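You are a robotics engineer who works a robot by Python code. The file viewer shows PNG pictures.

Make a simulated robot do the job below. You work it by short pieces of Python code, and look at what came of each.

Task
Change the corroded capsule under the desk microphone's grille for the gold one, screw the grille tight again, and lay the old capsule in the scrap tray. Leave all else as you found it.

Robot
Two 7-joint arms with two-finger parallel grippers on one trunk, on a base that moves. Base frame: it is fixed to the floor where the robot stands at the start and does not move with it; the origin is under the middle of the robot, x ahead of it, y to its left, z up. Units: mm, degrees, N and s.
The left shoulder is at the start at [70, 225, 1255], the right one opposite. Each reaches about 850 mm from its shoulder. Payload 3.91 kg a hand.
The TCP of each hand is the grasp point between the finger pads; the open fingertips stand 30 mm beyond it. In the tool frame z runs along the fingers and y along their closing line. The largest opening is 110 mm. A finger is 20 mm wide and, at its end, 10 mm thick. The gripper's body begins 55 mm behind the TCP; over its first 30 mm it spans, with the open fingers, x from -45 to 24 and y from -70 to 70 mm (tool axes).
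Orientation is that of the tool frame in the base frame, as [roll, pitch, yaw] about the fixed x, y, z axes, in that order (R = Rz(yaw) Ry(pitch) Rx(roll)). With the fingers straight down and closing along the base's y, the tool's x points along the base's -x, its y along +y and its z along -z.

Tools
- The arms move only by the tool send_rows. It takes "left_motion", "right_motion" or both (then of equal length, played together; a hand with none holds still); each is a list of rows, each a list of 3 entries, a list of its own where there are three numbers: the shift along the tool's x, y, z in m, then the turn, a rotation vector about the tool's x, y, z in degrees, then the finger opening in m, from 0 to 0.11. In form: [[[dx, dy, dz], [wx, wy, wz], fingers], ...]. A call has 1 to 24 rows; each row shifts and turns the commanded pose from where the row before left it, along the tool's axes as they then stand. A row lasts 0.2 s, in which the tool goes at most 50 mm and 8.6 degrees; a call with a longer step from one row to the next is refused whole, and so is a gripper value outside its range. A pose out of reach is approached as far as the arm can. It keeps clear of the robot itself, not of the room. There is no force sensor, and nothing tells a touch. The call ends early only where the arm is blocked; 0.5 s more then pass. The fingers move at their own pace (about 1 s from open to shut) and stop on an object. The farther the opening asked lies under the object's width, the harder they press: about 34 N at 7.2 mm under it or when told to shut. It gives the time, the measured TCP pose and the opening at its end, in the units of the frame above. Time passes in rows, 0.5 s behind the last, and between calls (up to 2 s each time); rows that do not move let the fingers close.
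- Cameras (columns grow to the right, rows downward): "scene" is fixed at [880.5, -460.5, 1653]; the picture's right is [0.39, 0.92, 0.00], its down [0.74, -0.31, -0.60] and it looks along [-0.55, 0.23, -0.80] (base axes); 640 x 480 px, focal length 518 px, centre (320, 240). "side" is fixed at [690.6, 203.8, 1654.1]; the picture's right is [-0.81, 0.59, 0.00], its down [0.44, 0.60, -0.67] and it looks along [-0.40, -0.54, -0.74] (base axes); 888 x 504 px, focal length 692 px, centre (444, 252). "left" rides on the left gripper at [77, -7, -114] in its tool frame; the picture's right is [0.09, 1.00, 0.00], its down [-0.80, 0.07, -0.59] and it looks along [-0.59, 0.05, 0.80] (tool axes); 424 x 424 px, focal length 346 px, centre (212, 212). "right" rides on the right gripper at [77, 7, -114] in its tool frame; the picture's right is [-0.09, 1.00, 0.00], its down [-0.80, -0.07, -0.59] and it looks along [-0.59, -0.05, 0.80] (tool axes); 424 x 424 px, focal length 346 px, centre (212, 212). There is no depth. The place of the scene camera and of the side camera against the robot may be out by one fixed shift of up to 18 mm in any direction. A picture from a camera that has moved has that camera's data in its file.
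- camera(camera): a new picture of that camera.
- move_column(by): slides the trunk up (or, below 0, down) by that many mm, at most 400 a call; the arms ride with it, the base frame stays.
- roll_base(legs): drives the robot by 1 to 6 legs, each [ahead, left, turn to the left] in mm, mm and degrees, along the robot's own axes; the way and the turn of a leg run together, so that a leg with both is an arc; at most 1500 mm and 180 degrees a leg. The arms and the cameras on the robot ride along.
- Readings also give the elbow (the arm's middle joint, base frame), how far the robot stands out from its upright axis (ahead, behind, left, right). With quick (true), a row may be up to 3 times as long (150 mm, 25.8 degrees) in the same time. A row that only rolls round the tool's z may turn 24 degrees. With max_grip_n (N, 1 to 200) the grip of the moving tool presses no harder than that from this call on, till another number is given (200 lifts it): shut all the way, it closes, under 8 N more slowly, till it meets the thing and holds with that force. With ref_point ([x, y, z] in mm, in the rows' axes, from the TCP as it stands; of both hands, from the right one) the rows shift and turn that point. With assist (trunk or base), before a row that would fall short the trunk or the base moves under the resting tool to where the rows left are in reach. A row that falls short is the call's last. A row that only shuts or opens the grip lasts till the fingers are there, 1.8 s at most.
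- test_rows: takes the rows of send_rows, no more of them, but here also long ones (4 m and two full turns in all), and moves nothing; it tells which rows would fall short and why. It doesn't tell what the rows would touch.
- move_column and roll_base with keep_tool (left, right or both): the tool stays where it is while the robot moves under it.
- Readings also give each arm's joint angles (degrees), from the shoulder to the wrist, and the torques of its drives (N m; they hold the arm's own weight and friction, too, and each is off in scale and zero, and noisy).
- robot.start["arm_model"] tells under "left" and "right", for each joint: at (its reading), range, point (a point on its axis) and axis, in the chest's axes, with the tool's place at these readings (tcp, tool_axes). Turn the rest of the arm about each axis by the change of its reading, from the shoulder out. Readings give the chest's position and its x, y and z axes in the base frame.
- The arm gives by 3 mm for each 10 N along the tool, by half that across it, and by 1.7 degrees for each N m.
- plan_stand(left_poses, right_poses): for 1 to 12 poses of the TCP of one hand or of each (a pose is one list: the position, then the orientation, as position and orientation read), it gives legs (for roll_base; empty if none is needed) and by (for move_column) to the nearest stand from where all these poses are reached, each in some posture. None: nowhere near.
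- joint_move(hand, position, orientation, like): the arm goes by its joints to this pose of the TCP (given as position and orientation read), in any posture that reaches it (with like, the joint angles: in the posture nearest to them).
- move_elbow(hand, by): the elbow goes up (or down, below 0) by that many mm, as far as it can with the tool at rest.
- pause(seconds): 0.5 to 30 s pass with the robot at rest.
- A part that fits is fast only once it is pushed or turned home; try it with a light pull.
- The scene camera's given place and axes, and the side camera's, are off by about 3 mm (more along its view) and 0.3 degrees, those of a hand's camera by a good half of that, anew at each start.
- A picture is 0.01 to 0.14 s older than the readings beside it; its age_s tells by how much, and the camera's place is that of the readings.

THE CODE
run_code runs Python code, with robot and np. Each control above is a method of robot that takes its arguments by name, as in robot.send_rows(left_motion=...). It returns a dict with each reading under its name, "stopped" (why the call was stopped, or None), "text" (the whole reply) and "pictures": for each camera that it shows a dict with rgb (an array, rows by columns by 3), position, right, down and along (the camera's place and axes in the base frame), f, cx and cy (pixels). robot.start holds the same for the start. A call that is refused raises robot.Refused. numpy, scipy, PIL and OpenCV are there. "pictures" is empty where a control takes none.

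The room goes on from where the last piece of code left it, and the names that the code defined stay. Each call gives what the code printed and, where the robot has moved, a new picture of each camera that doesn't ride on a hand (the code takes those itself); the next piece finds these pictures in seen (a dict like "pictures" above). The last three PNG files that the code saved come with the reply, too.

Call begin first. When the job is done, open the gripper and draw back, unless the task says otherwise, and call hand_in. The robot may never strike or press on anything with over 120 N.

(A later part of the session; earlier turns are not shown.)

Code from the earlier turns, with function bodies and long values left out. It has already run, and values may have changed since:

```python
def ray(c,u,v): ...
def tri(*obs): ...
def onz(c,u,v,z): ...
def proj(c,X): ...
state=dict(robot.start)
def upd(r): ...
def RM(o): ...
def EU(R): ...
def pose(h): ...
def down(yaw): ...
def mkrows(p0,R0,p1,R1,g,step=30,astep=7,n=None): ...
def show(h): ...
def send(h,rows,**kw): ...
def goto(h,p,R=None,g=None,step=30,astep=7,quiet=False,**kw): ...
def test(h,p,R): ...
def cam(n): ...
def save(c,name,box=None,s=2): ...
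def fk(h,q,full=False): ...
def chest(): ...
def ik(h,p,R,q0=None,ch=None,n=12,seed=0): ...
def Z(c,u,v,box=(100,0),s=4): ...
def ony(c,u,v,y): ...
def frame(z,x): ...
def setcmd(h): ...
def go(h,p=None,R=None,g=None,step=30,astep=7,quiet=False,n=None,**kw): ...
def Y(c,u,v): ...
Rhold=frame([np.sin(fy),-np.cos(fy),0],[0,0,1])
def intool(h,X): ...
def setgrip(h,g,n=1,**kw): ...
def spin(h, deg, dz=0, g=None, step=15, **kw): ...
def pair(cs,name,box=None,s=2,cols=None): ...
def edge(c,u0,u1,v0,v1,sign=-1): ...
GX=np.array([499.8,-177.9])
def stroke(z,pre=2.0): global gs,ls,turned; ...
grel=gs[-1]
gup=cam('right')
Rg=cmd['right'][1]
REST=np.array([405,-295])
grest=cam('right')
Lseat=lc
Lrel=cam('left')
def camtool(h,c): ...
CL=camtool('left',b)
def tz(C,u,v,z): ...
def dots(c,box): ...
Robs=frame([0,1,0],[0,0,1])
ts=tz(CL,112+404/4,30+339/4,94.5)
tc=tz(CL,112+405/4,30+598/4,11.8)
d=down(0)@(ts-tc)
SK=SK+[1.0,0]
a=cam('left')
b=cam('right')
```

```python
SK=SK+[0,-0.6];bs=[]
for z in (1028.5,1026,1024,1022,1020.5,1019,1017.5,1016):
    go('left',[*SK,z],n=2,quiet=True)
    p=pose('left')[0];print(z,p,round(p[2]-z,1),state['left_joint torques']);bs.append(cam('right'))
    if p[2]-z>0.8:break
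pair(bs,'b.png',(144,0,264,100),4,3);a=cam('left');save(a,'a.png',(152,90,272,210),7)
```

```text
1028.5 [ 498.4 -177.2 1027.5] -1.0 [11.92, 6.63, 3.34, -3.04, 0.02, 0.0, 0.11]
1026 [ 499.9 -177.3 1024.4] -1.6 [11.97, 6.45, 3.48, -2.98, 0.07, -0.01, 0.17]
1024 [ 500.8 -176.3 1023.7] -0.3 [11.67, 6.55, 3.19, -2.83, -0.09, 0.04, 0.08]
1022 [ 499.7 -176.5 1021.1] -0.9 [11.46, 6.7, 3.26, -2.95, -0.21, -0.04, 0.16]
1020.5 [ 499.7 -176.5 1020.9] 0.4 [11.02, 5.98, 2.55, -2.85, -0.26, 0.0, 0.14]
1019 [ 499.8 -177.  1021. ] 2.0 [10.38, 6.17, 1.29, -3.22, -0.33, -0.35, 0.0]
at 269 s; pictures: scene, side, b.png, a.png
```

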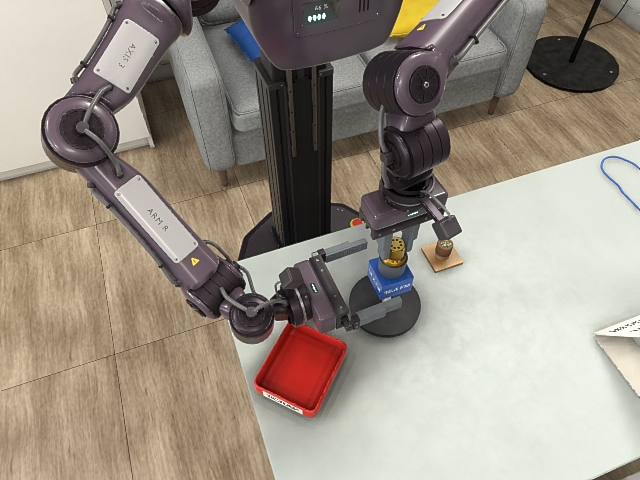

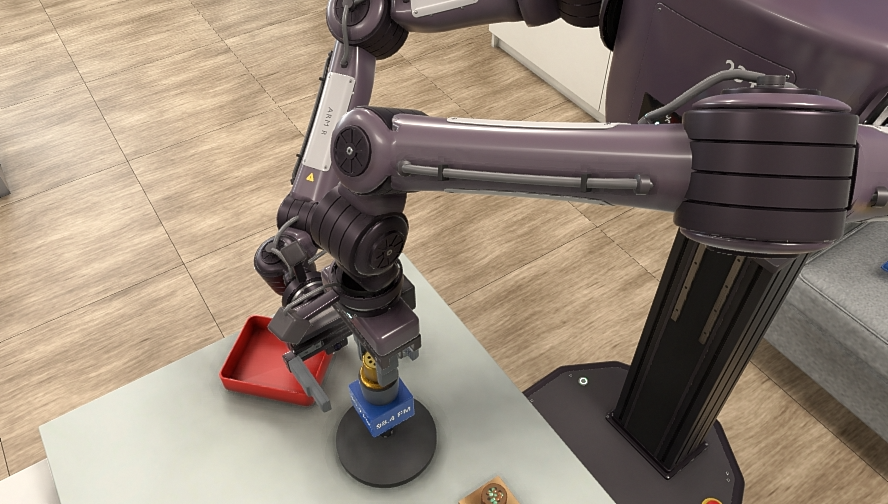

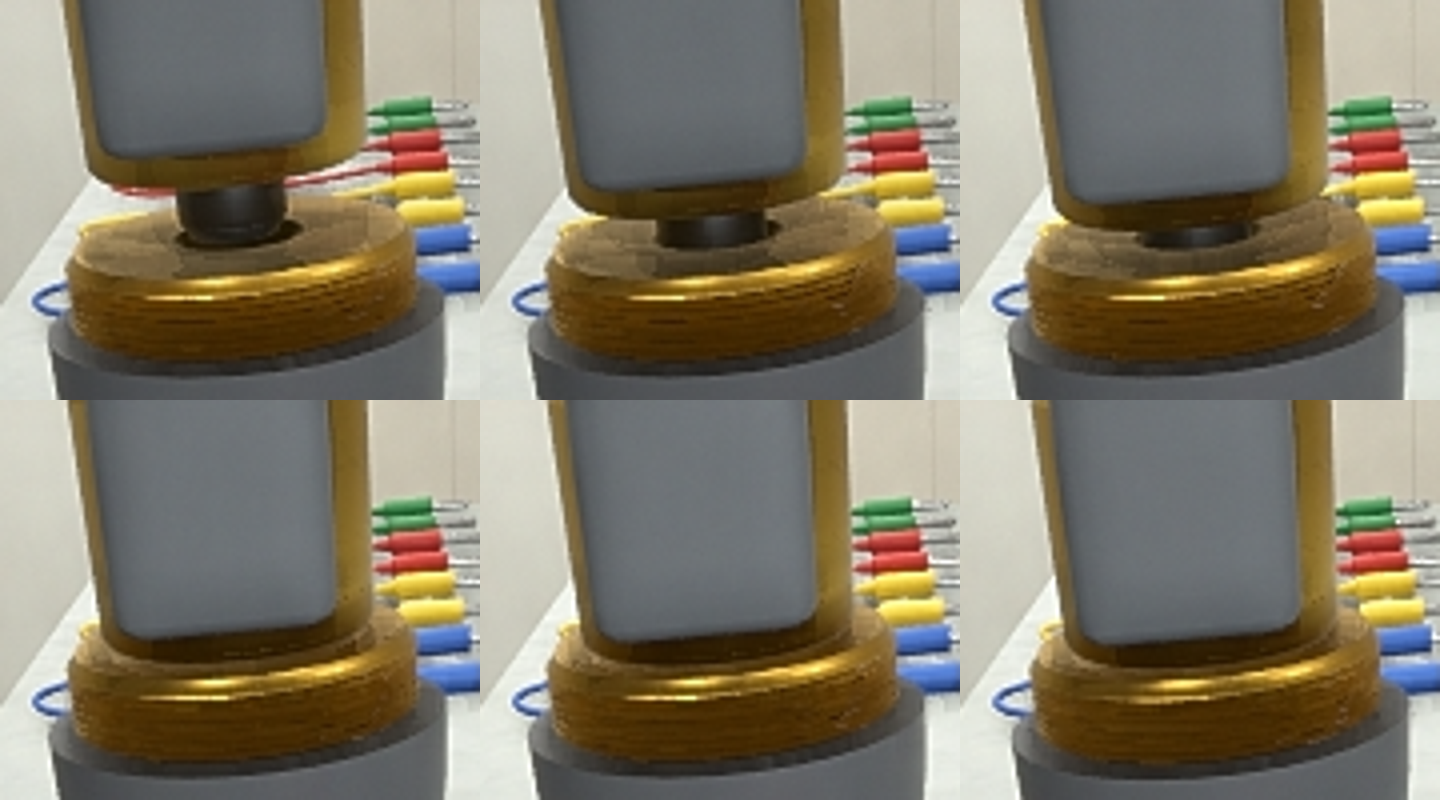

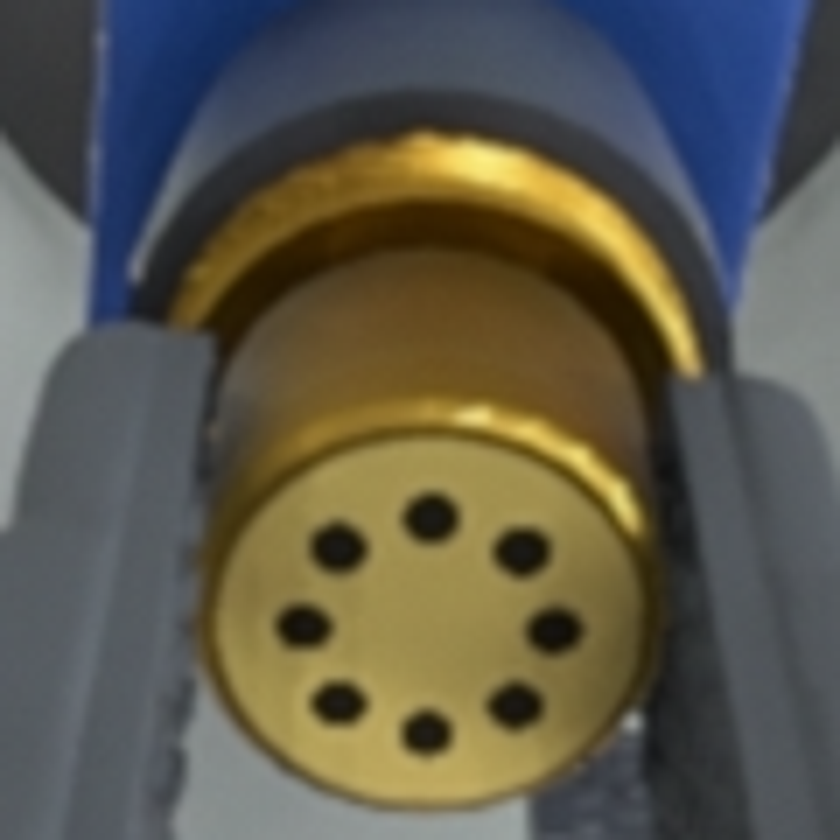

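```python
go('left',[*SK,1021],n=2,quiet=True)
setgrip('left',0.036,n=2);setgrip('left',0.05,n=2)
go('left',[*SK,1080],step=10)
a=cam('left');b=cam('right');save(a,'a.png',(112,30,312,230),4);save(b,'b.png',(144,0,264,100),8)
go('left',[490,40,1080],step=30)
go('right',[500,-280,950],step=15)
go('right',[500,-300,1030],step=20)
go('right',[480,-330,1090],down(0),g=0.075)
test('left',[505,-20,1020],Rhold)
```

```text
left w 36.3 [499.6, -178.0, 1019.7] tq [12.15, 5.32, 3.29, -3.34, 0.02, 0.08, 0.09]
left w 50.3 [499.6, -177.6, 1020.0] tq [12.19, 5.73, 3.34, -3.32, 0.0, 0.06, 0.11]
left at [ 499.9 -176.4 1081. ] err [1.  2.5 1. ] [ 0.   0.1 -0.1] w 50.3 q [119.6, -5.7, -115.5, 74.3, -70.4, 35.8, -10.7] tq [11.5, 6.23, 3.06, -3.96, -0.07, 0.12, 0.05]
left at [ 491.2   42.2 1080. ] err [1.2 2.2 0. ] [ 0.   0.1 -0.1] w 50.3 q [127.5, 29.7, -124.4, 101.6, -69.8, 28.5, -23.1] tq [10.59, 0.76, 3.7, -2.79, 0.05, 0.01, 0.11]
right at [ 499.2 -279.8  951.3] err [-0.8  0.2  1.3] [ 0.04 -0.3  -0.3 ] w 110.2 q [63.0, 55.1, -109.4, 75.4, 31.3, 68.0, -104.2] tq [15.88, 3.28, 6.62, 0.0, 1.27, 0.27, 0.17]
right at [ 499.8 -299.8 1031.6] err [-0.2  0.2  1.6] [-0.01 -0.2  -0.3 ] w 110.2 q [75.3, 64.5, -112.2, 86.4, 25.4, 67.4, -101.7] tq [14.47, 2.33, 7.97, 0.03, 1.48, 0.31, 0.28]
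right at [ 480.8 -329.1 1089.6] err [ 0.8  0.9 -0.4] [ 0.1 -0.2 -0.6] w 74.8 q [128.7, 42.1, -123.3, 105.0, -77.3, 25.0, -32.0] tq [16.35, -2.58, 7.22, -4.28, -0.16, 0.05, 0.2]
every row is in reach
at 283 s; pictures: scene, side, a.png, b.png
```

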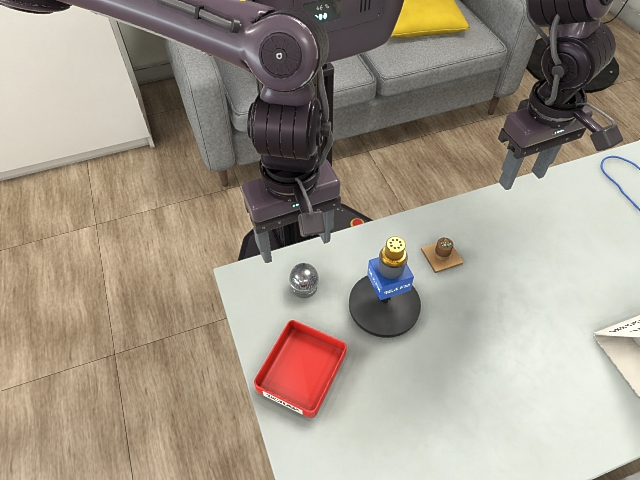

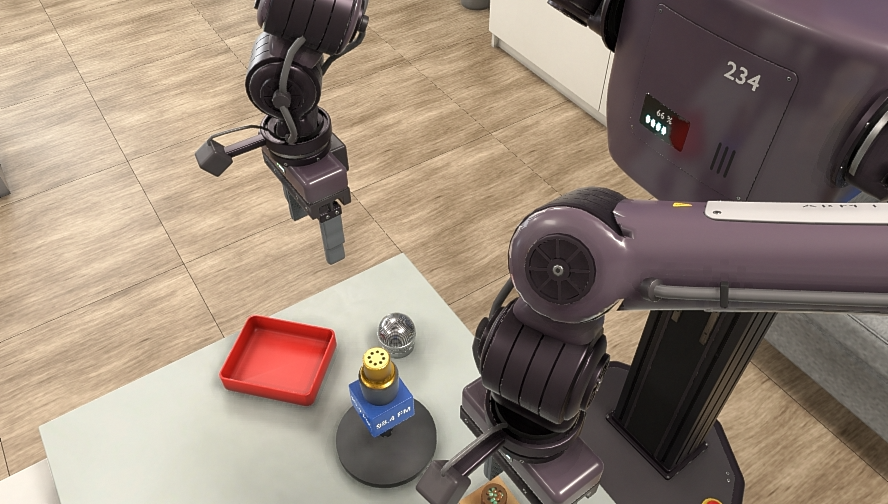

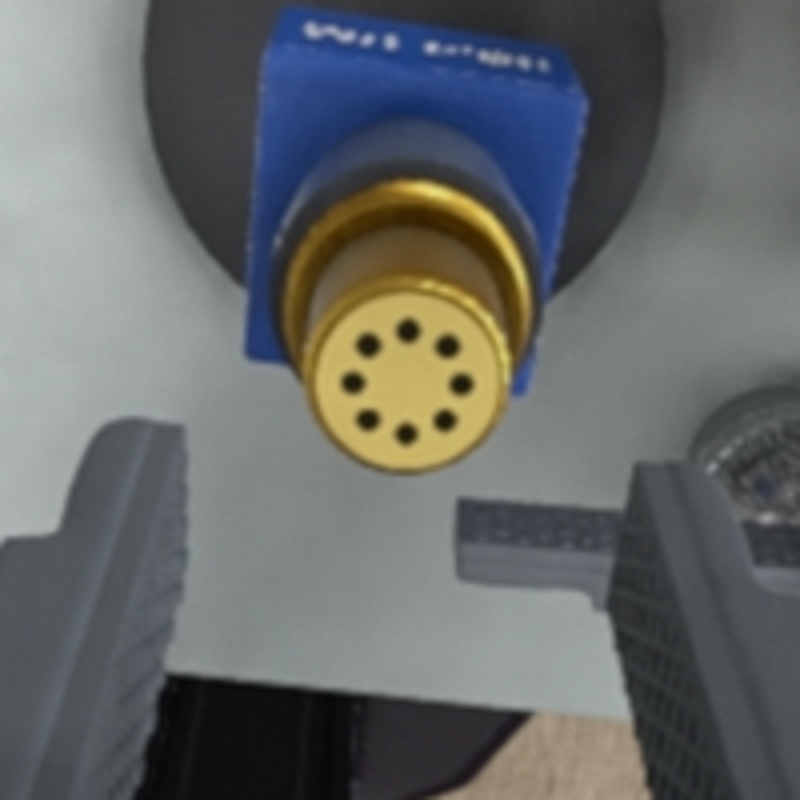

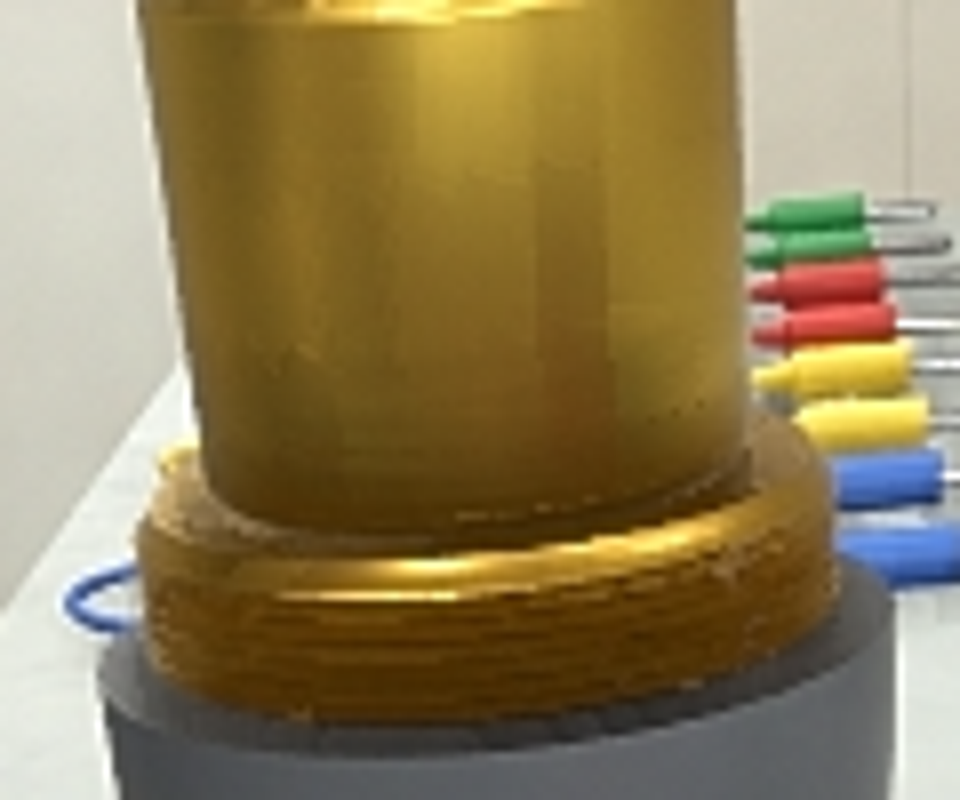

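```python
go('left',[505,-20,1020],Rhold,g=0.085)
go('left',[504,-100,960],step=20)
go('left',[503,-140,945],step=12)
go('left',[501.3,-176,945],step=12)
go('left',[501.3,-176,926],step=6)
c=cam('left');pair([Lrel,c],'a.png',(110,0,350,220),2.5,2)
b=cam('right');save(b,'b.png')
```

```text
left at [ 506.   -19.  1018.9] err [ 1.   1.  -1.1] [-0.21 -0.21  0.  ] w 85.4 q [76.2, 51.8, -115.2, 86.2, 26.6, 58.3, -102.1] tq [11.1, 3.12, 4.84, 1.12, 1.21, 0.23, 0.12]
left at [505.  -98.8 957.4] err [ 1.   1.2 -2.6] [-0.13 -0.15 -0.  ] w 85.4 q [68.0, 38.2, -113.6, 77.8, 27.8, 52.1, -105.8] tq [11.75, 3.12, 4.47, 1.45, 1.26, 0.25, 0.06]
left at [ 504.7 -139.   942.2] err [ 1.7  1.  -2.8] [-0.12 -0.16 -0.  ] w 85.4 q [65.8, 32.3, -112.8, 74.4, 27.3, 49.4, -106.8] tq [11.52, 2.46, 4.22, 1.41, 1.36, 0.23, 0.07]
left at [ 502.4 -173.3  943.1] err [ 1.1  2.7 -1.9] [-0.11 -0.17  0.2 ] w 85.4 q [65.5, 28.2, -112.3, 73.5, 26.3, 46.2, -107.2] tq [11.95, 1.23, 4.33, 1.74, 1.43, 0.38, 0.07]
left at [ 501.6 -174.4  924.6] err [ 0.3  1.6 -1.4] [-0.07 -0.07 -0.2 ] w 85.4 q [63.0, 26.5, -111.9, 69.9, 27.0, 47.8, -107.8] tq [11.07, 0.3, 4.33, 1.26, 1.43, 0.4, 0.05]
at 294 s; pictures: scene, side, a.png, b.png
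```

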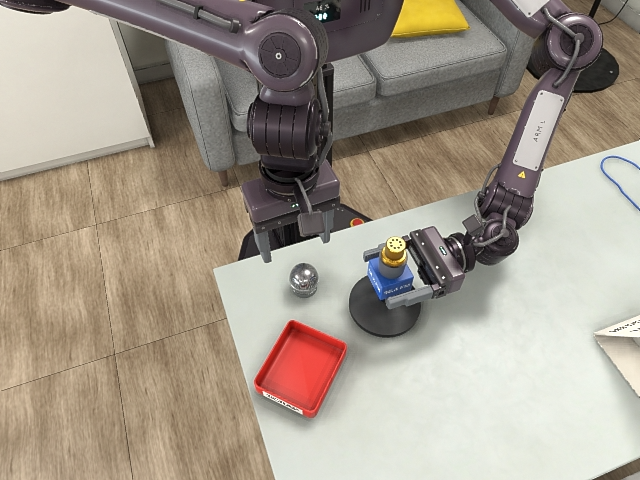

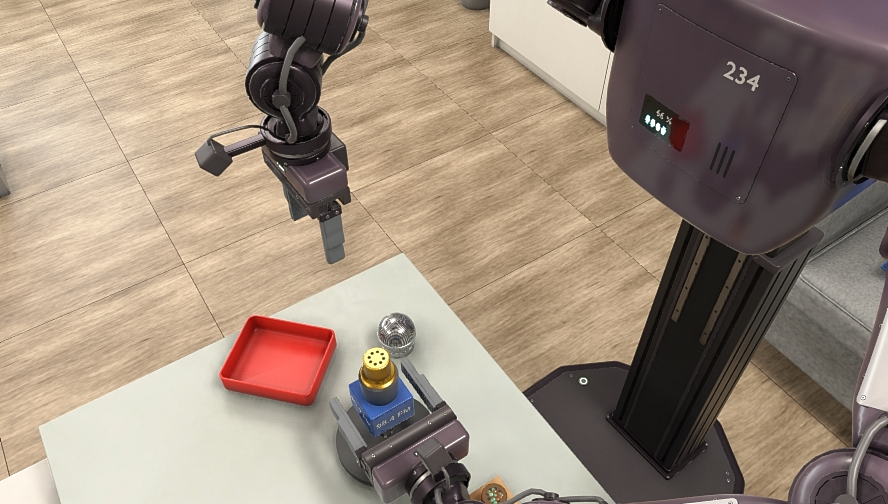

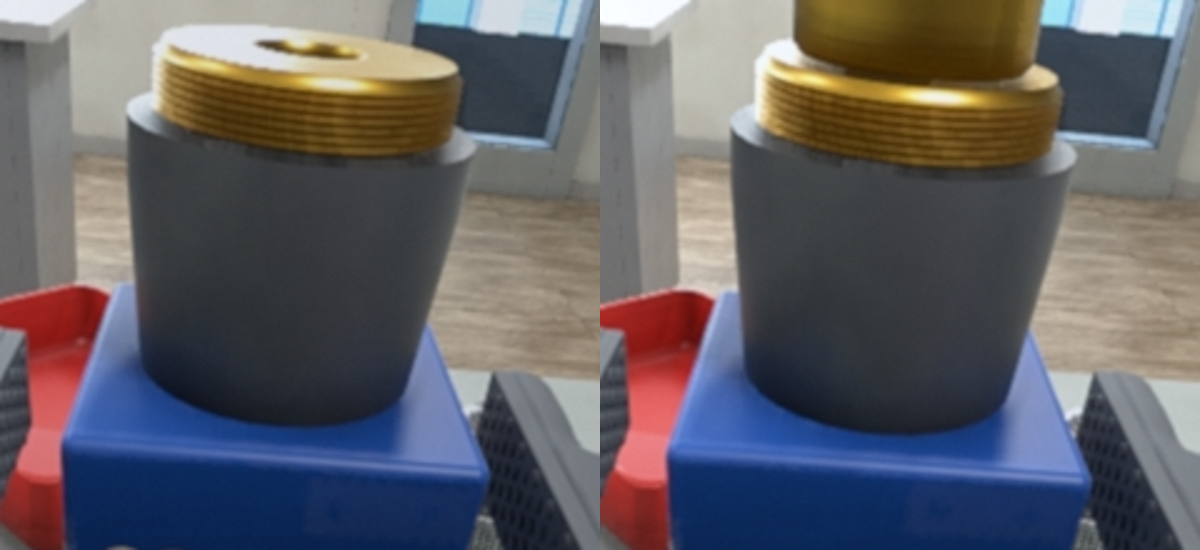

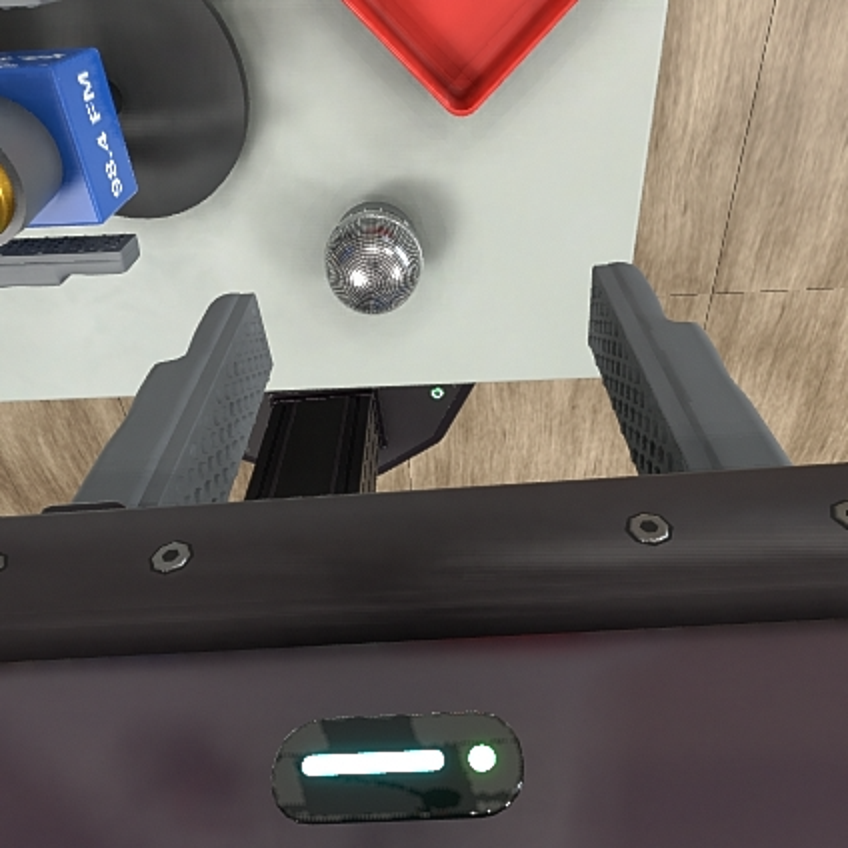

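```python
go('left',[500.4,-176,926],g=0.062,n=3)
setgrip('left',0.0,max_grip_n=7)
setgrip('left',0.0,n=4,max_grip_n=200)
Lnew=cam('left')
go('right',[*REST,1075],Rg,g=0.075)
go('right',[*REST,900],step=20)
go('right',[*REST,851],step=6)
c=cam('right');pair([grest,c,grel],'a.png',(112,80,312,260),2.5,3);pair([Lseat,Lnew],'b.png',(110,0,350,220),2.5,2)
```

```text
left at [ 501.8 -172.4  923.4] err [ 1.4  3.6 -2.6] [-0.07 -0.07 -0.2 ] w 62.4 q [62.9, 26.6, -112.0, 69.9, 27.0, 47.9, -107.8] tq [11.62, 0.39, 4.4, 1.37, 1.37, 0.34, 0.06]
left w 56.2 [500.6, -173.7, 924.0] tq [12.52, 1.2, 4.68, 1.11, 1.33, 0.11, 0.11]
left w 56.2 [500.6, -173.7, 924.0] tq [12.25, 1.39, 5.14, 1.25, 1.59, -0.47, 0.16]
right at [ 406.2 -293.9 1074.6] err [ 1.2  1.1 -0.4] [-0.24 -0.32 -0.6 ] w 74.8 q [130.1, 45.5, -119.9, 122.9, -75.5, 22.3, 19.7] tq [13.85, -2.48, 6.64, -4.42, -0.23, 0.11, 0.17]
right at [ 406.4 -292.7  900.7] err [1.4 2.3 0.7] [-0.2 -0.1 -0.4] w 74.8 q [102.6, 42.8, -124.1, 115.1, -63.1, -2.5, 15.5] tq [15.82, -0.71, 6.07, -0.73, -0.07, 0.01, 0.25]
right at [ 405.6 -295.7  852.3] err [ 0.6 -0.7  1.3] [-0.2 -0.1 -0.4] w 74.8 q [95.0, 42.2, -123.6, 110.9, -60.2, -7.3, 12.2] tq [15.4, -0.36, 6.09, -0.04, -0.26, 0.18, 0.24]
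at 305 s; pictures: scene, side, a.png, b.png
```

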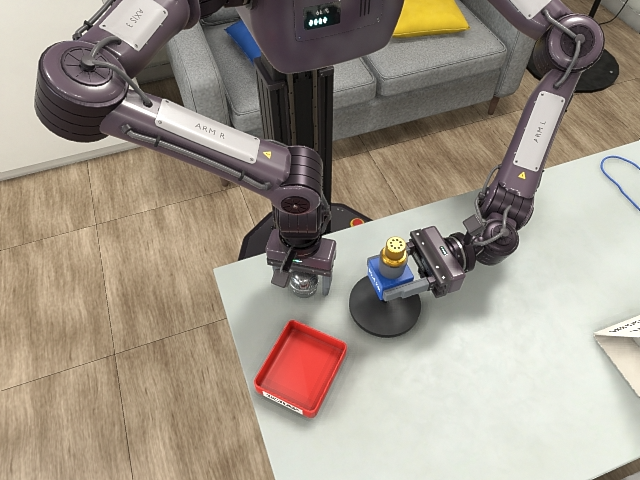

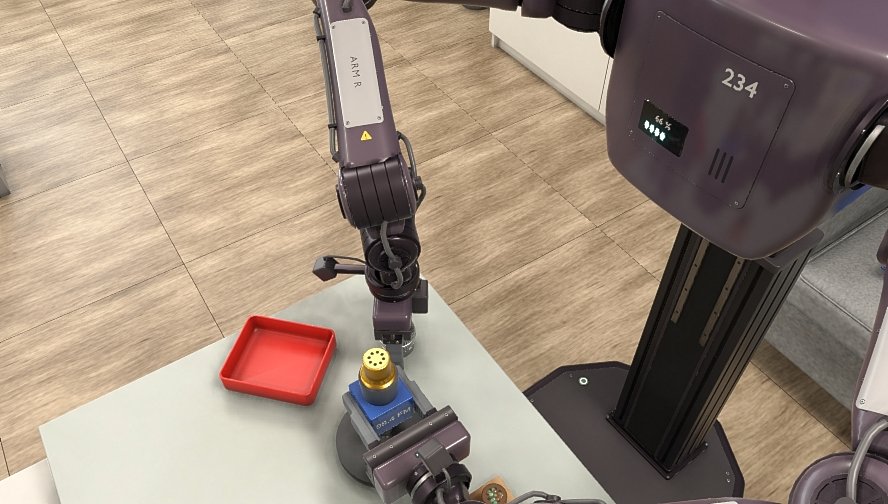

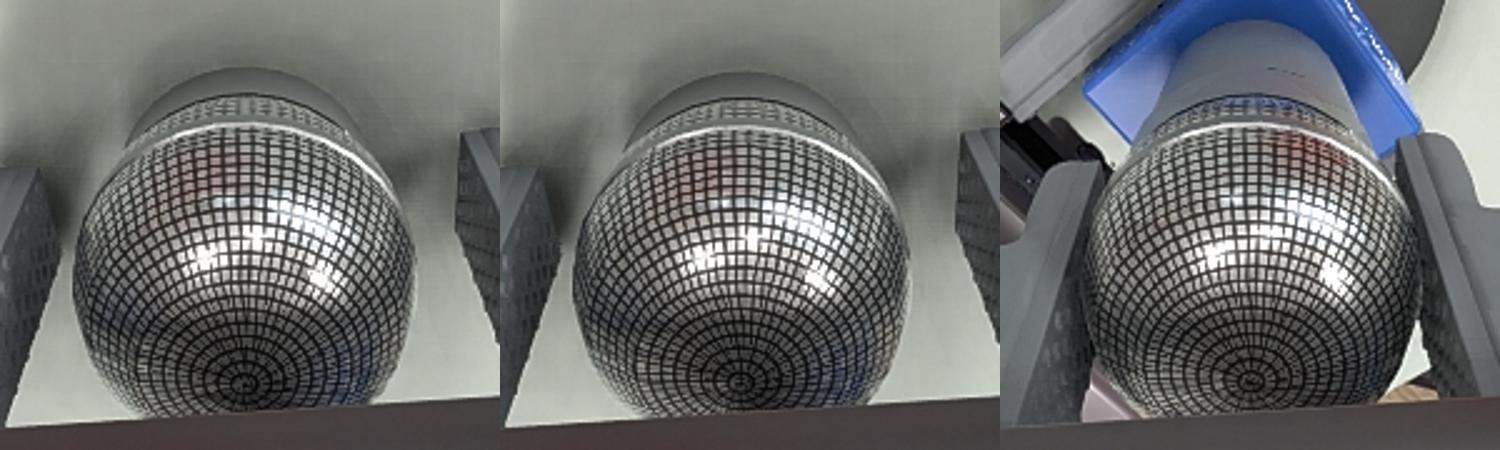

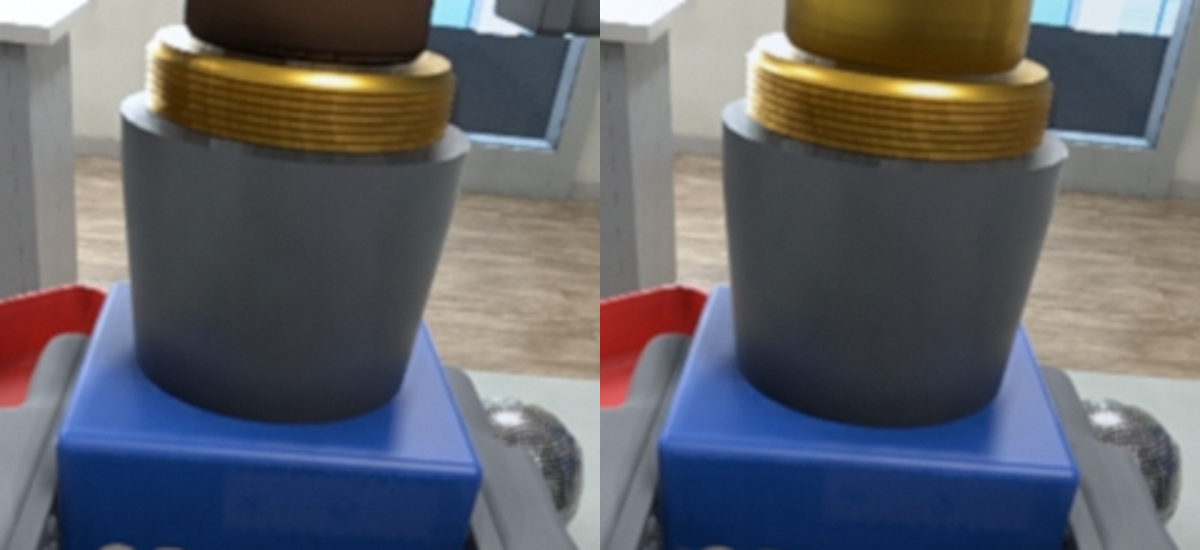

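```python
P=np.array([*REST,851])+Rg[:,1]*(-1.2)
go('right',P,g=0.060,n=3)
setgrip('right',0.0,max_grip_n=7)
setgrip('right',0.0,n=4,max_grip_n=200)
go('right',P+[0,0,30],step=6)
c=cam('right')
go('right',[P[0],P[1],1085],step=25)
go('right',[*GX,1085],step=20)
c2_=cam('right')
pair([c,grel],'a.png',(112,80,312,260),3,2);pair([c2_,gup],'b.png',(132,30,292,190),4,2)
```

```text
right at [ 406.3 -293.6  850.3] err [ 0.6  0.4 -0.7] [-0.14 -0.02 -0.4 ] w 60.1 q [94.7, 41.8, -123.5, 110.5, -60.1, -7.3, 12.3] tq [15.88, -0.23, 6.51, -0.31, -0.13, 0.0, 0.28]
right w 52.5 [407.5, -292.8, 851.7] tq [15.95, -0.63, 6.63, -0.07, -0.24, 0.14, 0.21]
right w 52.2 [406.4, -293.9, 852.6] tq [15.7, -0.18, 6.64, -1.15, -0.14, 0.09, 0.25]
right at [ 407.7 -295.1  882.9] err [ 2.  -1.1  1.9] [-0.04 -0.22 -0.4 ] w 52.2 q [98.3, 43.7, -121.3, 113.7, -64.0, -4.9, 13.8] tq [15.84, -1.0, 7.02, -0.55, -0.25, 0.08, 0.31]
right at [ 405.9 -293.2 1087. ] err [0.2 0.8 2. ] [-0.12 -0.16 -0.4 ] w 52.2 q [135.2, 44.1, -122.3, 122.7, -74.3, 26.4, 19.7] tq [13.01, -3.26, 6.07, -5.14, -0.18, -0.03, 0.23]
right at [ 501.4 -177.6 1084.4] err [ 1.6  0.3 -0.6] [-0.12 -0.16 -0.4 ] w 52.2 q [124.7, 17.0, -118.7, 93.2, -70.7, 31.5, 19.8] tq [17.81, 1.37, 6.37, -5.07, -0.08, -0.01, 0.26]
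at 315 s; pictures: scene, side, a.png, b.png
```

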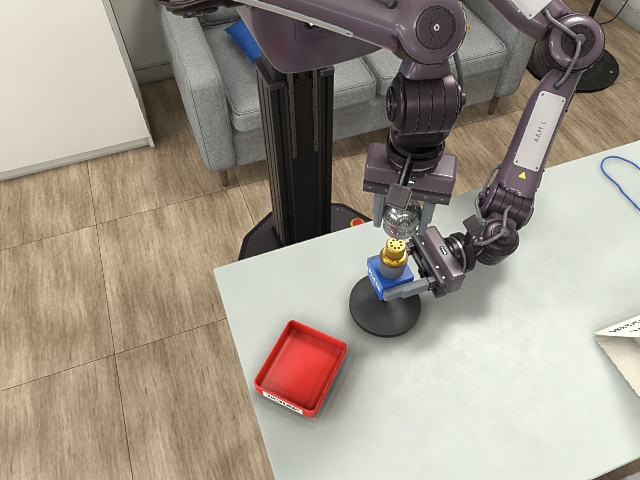

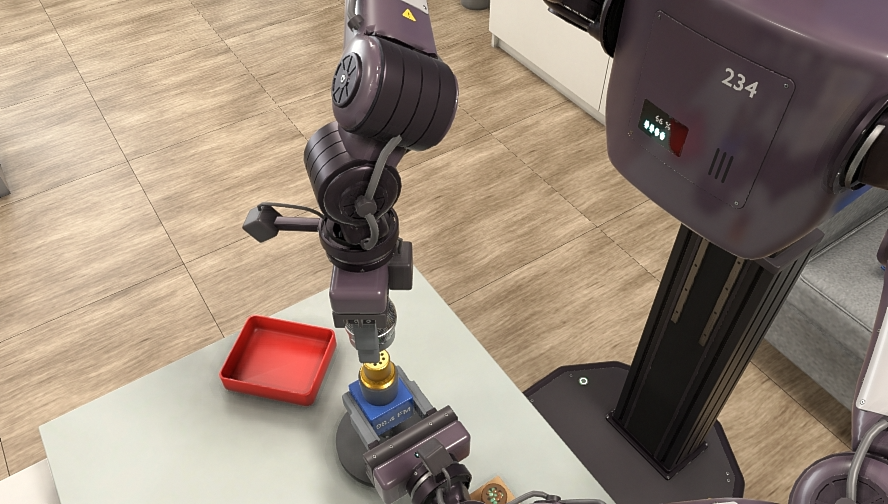

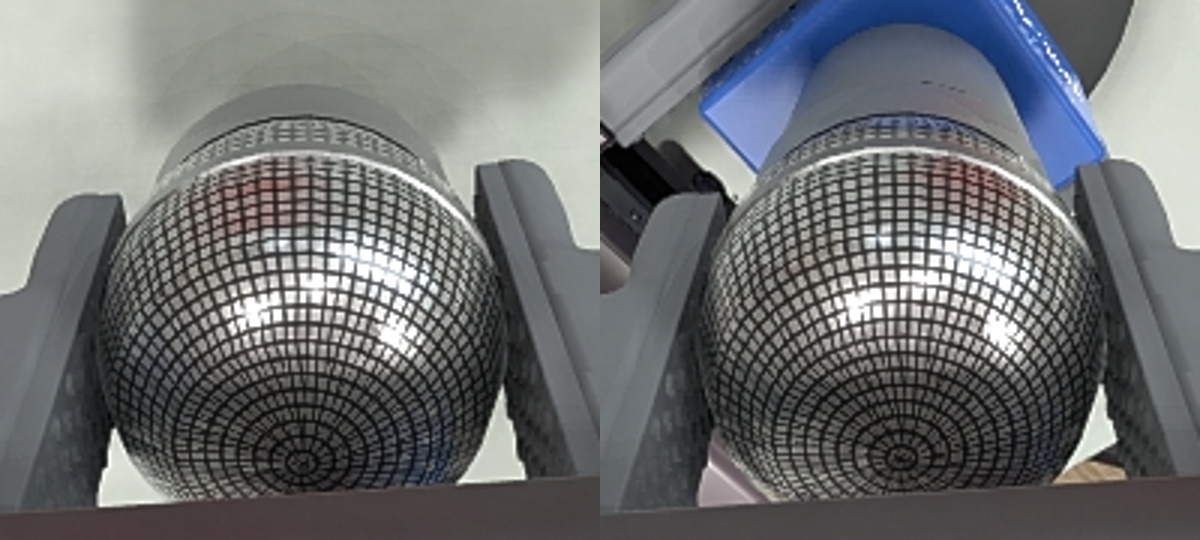

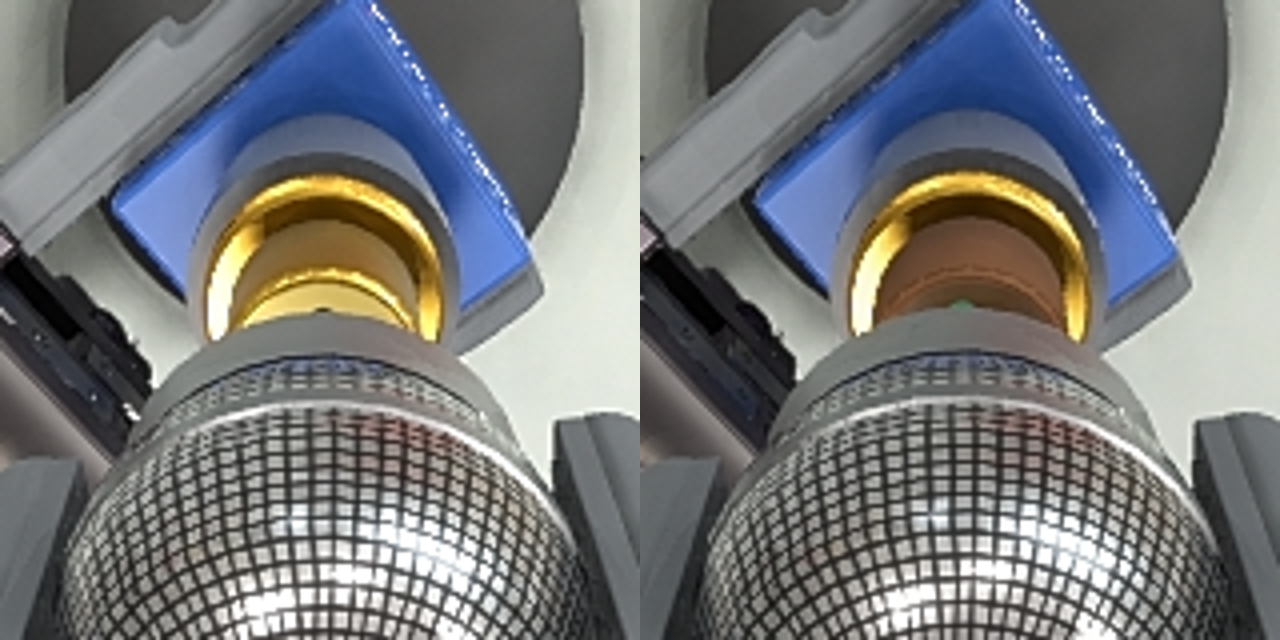

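```python
GX2=GX+Rg[:2,1]*(-0.6);print(GX2)
go('right',[*GX2,1050],step=8)
go('right',[*GX2,1030],step=3);l1=cam('left');r1=cam('right')
go('right',[*GX2,1022],step=2);l2=cam('left');r2=cam('right')
pair([l1,l2],'b.png',(130,0,320,90),4,2);pair([r1,r2,grel],'a.png',(132,50,292,170),3.2,3)
```

```text
[ 500.15267115 -177.4145898 ]
right at [ 502.7 -177.1 1050.7] err [2.5 0.3 0.7] [-0.12 -0.16 -0.4 ] w 52.2 q [121.8, 16.7, -120.7, 94.2, -67.2, 28.4, 21.5] tq [18.72, 1.42, 7.18, -5.11, -0.23, -0.02, 0.28]
right at [ 501.8 -177.2 1030.4] err [1.6 0.2 0.4] [-0.12 -0.16 -0.4 ] w 52.2 q [119.5, 16.6, -121.4, 94.1, -65.8, 26.1, 21.9] tq [17.91, 1.18, 6.58, -4.6, -0.08, 0.0, 0.18]
right at [ 501.8 -176.7 1022.1] err [1.6 0.7 0.1] [-0.12 -0.16 -0.4 ] w 52.2 q [118.5, 16.3, -121.6, 94.0, -65.3, 25.2, 22.1] tq [18.38, 0.52, 6.32, -5.09, -0.05, -0.01, 0.29]
at 319 s; pictures: scene, side, b.png, a.png
```

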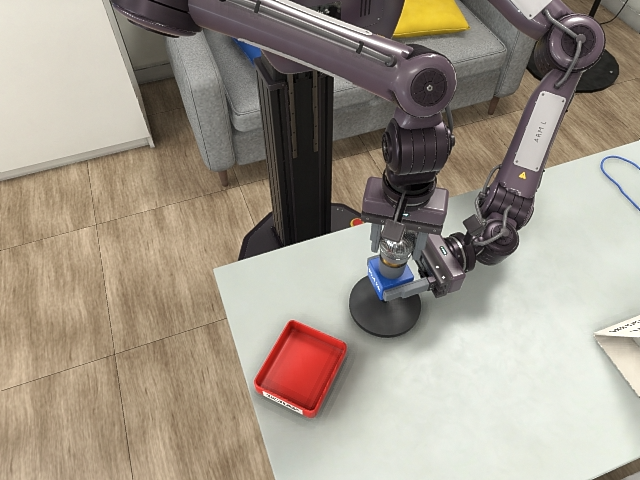

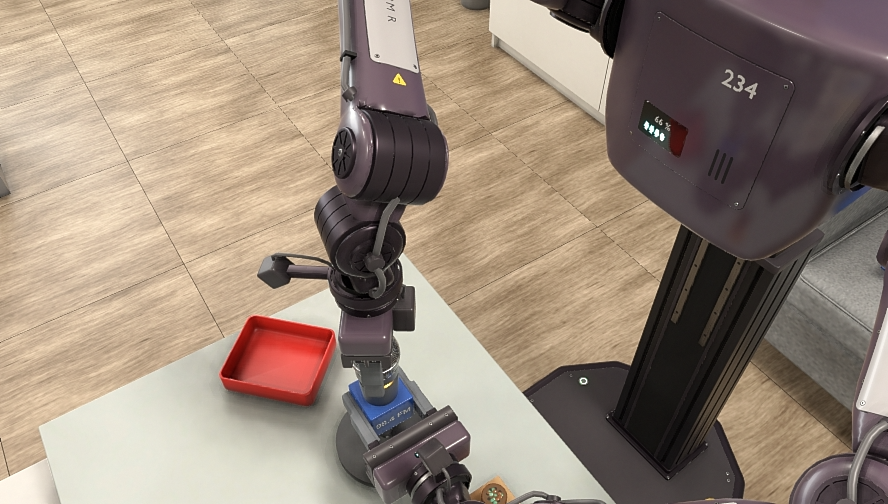

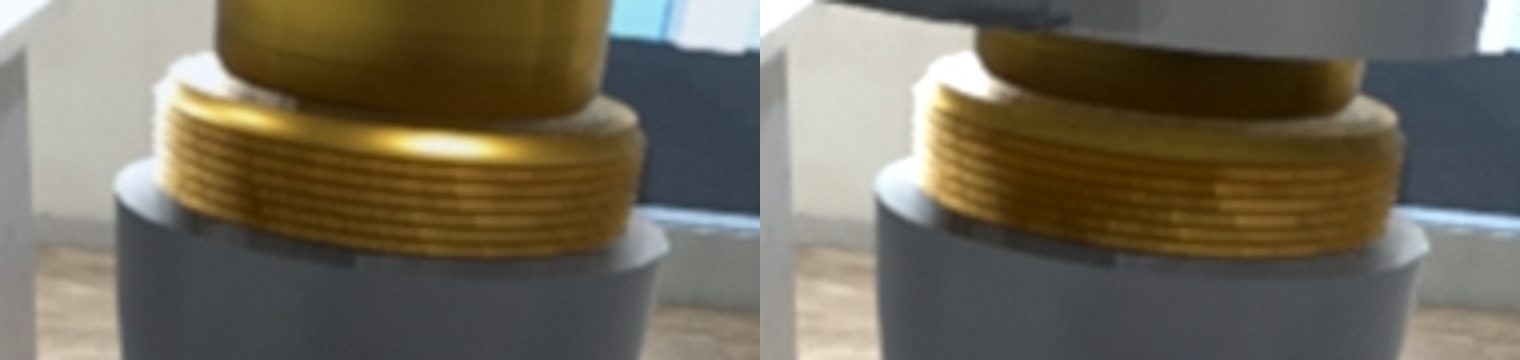

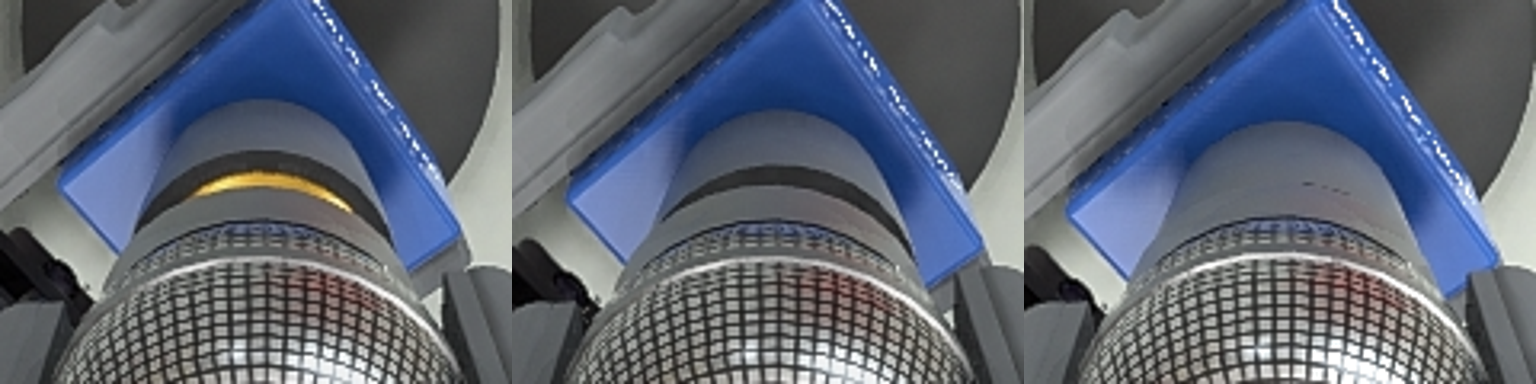

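```python
GX2=np.array([499.6,-177.4]);ls=[]
for z in (1019,1016.5,1014.5,1012.5,1011,1009.5,1008):
    go('right',[*GX2,z],n=2,quiet=True)
    p=pose('right')[0];l=cam('left');ls.append(l);print(z,p,round(p[2]-z,1),state['right_joint torques'],edge(l,228,244,10,80))
    if p[2]-z>2.2:break
pair(ls,'b.png',(110,0,350,100),2.5,2)
```

```text
1019 [ 501.8 -177.3 1020. ] 1.0 [18.27, 0.85, 6.36, -4.64, -0.07, 0.01, 0.28] (20.78, 31.6)
1016.5 [ 500.7 -177.7 1017.7] 1.2 [17.96, 1.22, 6.22, -4.31, -0.06, -0.04, 0.24] (32.65, 25.6)
1014.5 [ 499.8 -177.9 1014.6] 0.1 [18.29, 0.35, 6.36, -4.87, -0.06, -0.03, 0.27] (44.01, 22.7)
1012.5 [ 501.8 -177.  1014.3] 1.8 [17.99, 1.42, 6.47, -4.39, -0.09, -0.02, 0.23] (46.95, 25.5)
1011 [ 501.  -177.7 1011. ] 0.0 [19.15, -0.02, 6.93, -6.04, -0.05, -0.07, 0.21] (58.1, 28.3)
1009.5 [ 501.1 -177.6 1011. ] 1.5 [17.38, 0.01, 6.86, -5.19, 0.28, -0.28, 0.2] (58.11, 27.3)
1008 [ 501.1 -177.6 1011. ] 3.0 [16.99, 0.94, 4.86, -5.05, -0.1, -0.5, 0.19] (58.12, 30.5)
at 323 s; pictures: scene, side, b.png
```

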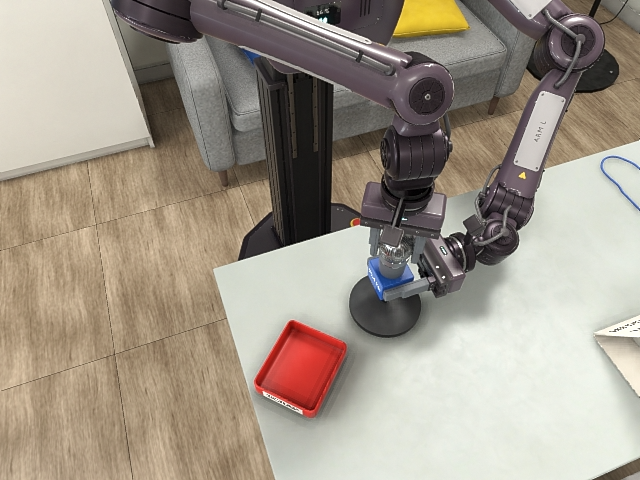

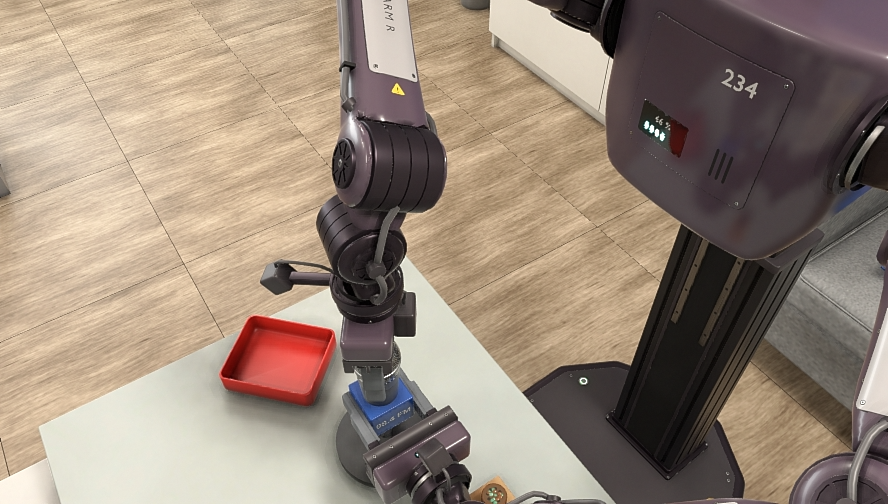

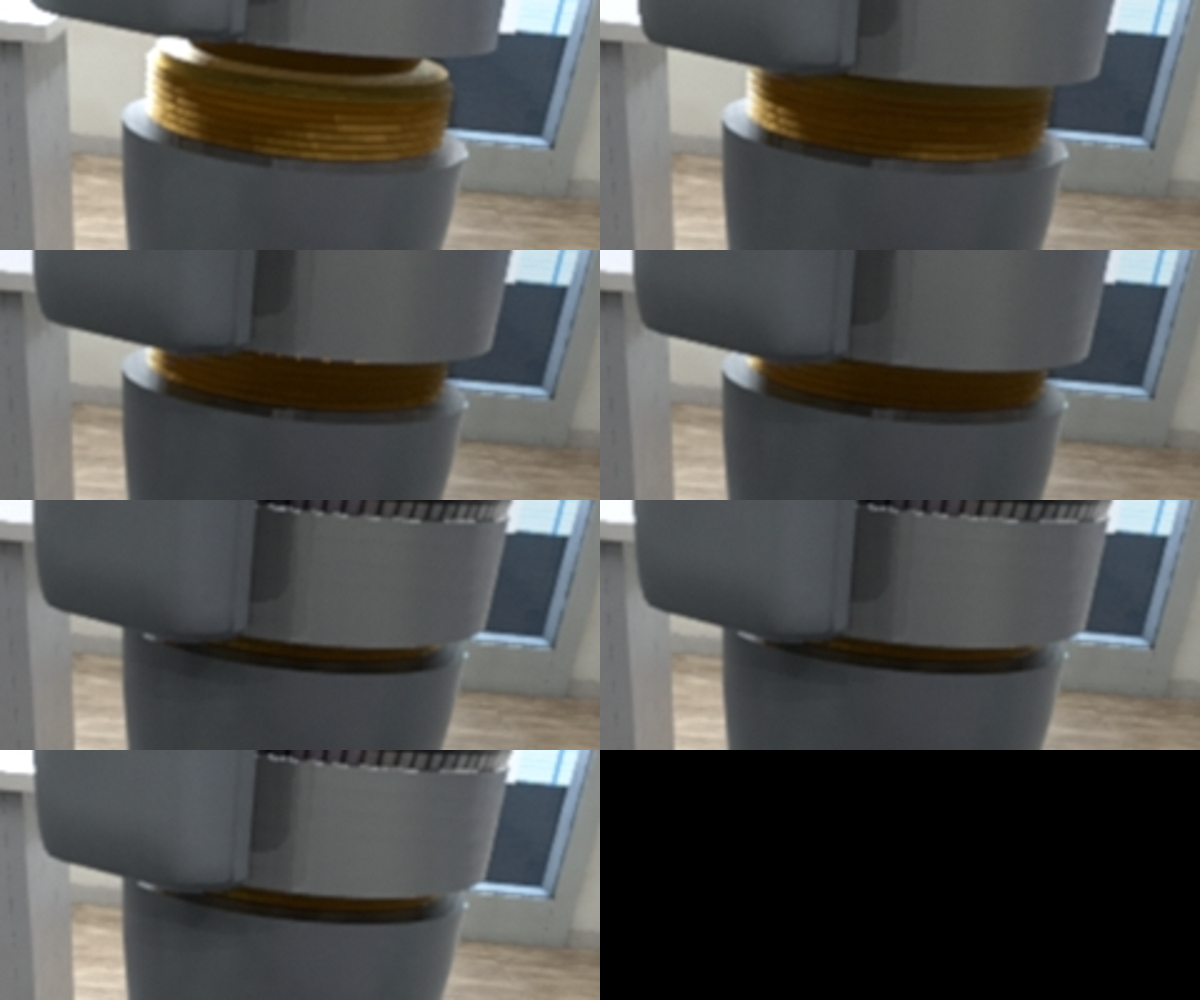

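```python
go('right',[*GX2,1009],n=2,quiet=True)
tin=0;ls=[]
for i in range(3):
    spin('right',-45,dz=-0.12,step=8);tin+=45
    l=cam('left');ls.append(l);print(tin,edge(l,228,244,30,80),round(58.1+tin*0.0103,1))
pair(ls,'b.png',(110,0,350,100),2.5,2)
```

```text
right at [ 501.1 -177.6 1010.9] err [ 1.5 -0.2  2. ] [-0.2  -0.03 -0.5 ] w 52.1 q7 64.3 tq [17.45, 1.07, 6.2, -3.96, -0.46, 0.03, 0.27]
45 (58.62, 29.7) 58.6
right at [ 501.1 -177.6 1010.7] err [ 1.5 -0.2  1.9] [ 0.08 -0.06 -0.4 ] w 52.1 q7 108.7 tq [17.64, 0.35, 7.0, -3.92, 0.42, -0.08, 0.24]
90 (59.12, 28.4) 59.0
right at [ 501.  -177.6 1010.6] err [ 1.4 -0.2  2. ] [-0.  -0.  -0.2] w 52.1 q7 152.6 tq [17.27, 0.85, 6.91, -3.54, -0.36, -0.1, 0.3]
135 (66.15, 10.3) 59.5
at 329 s; pictures: scene, side, b.png
```

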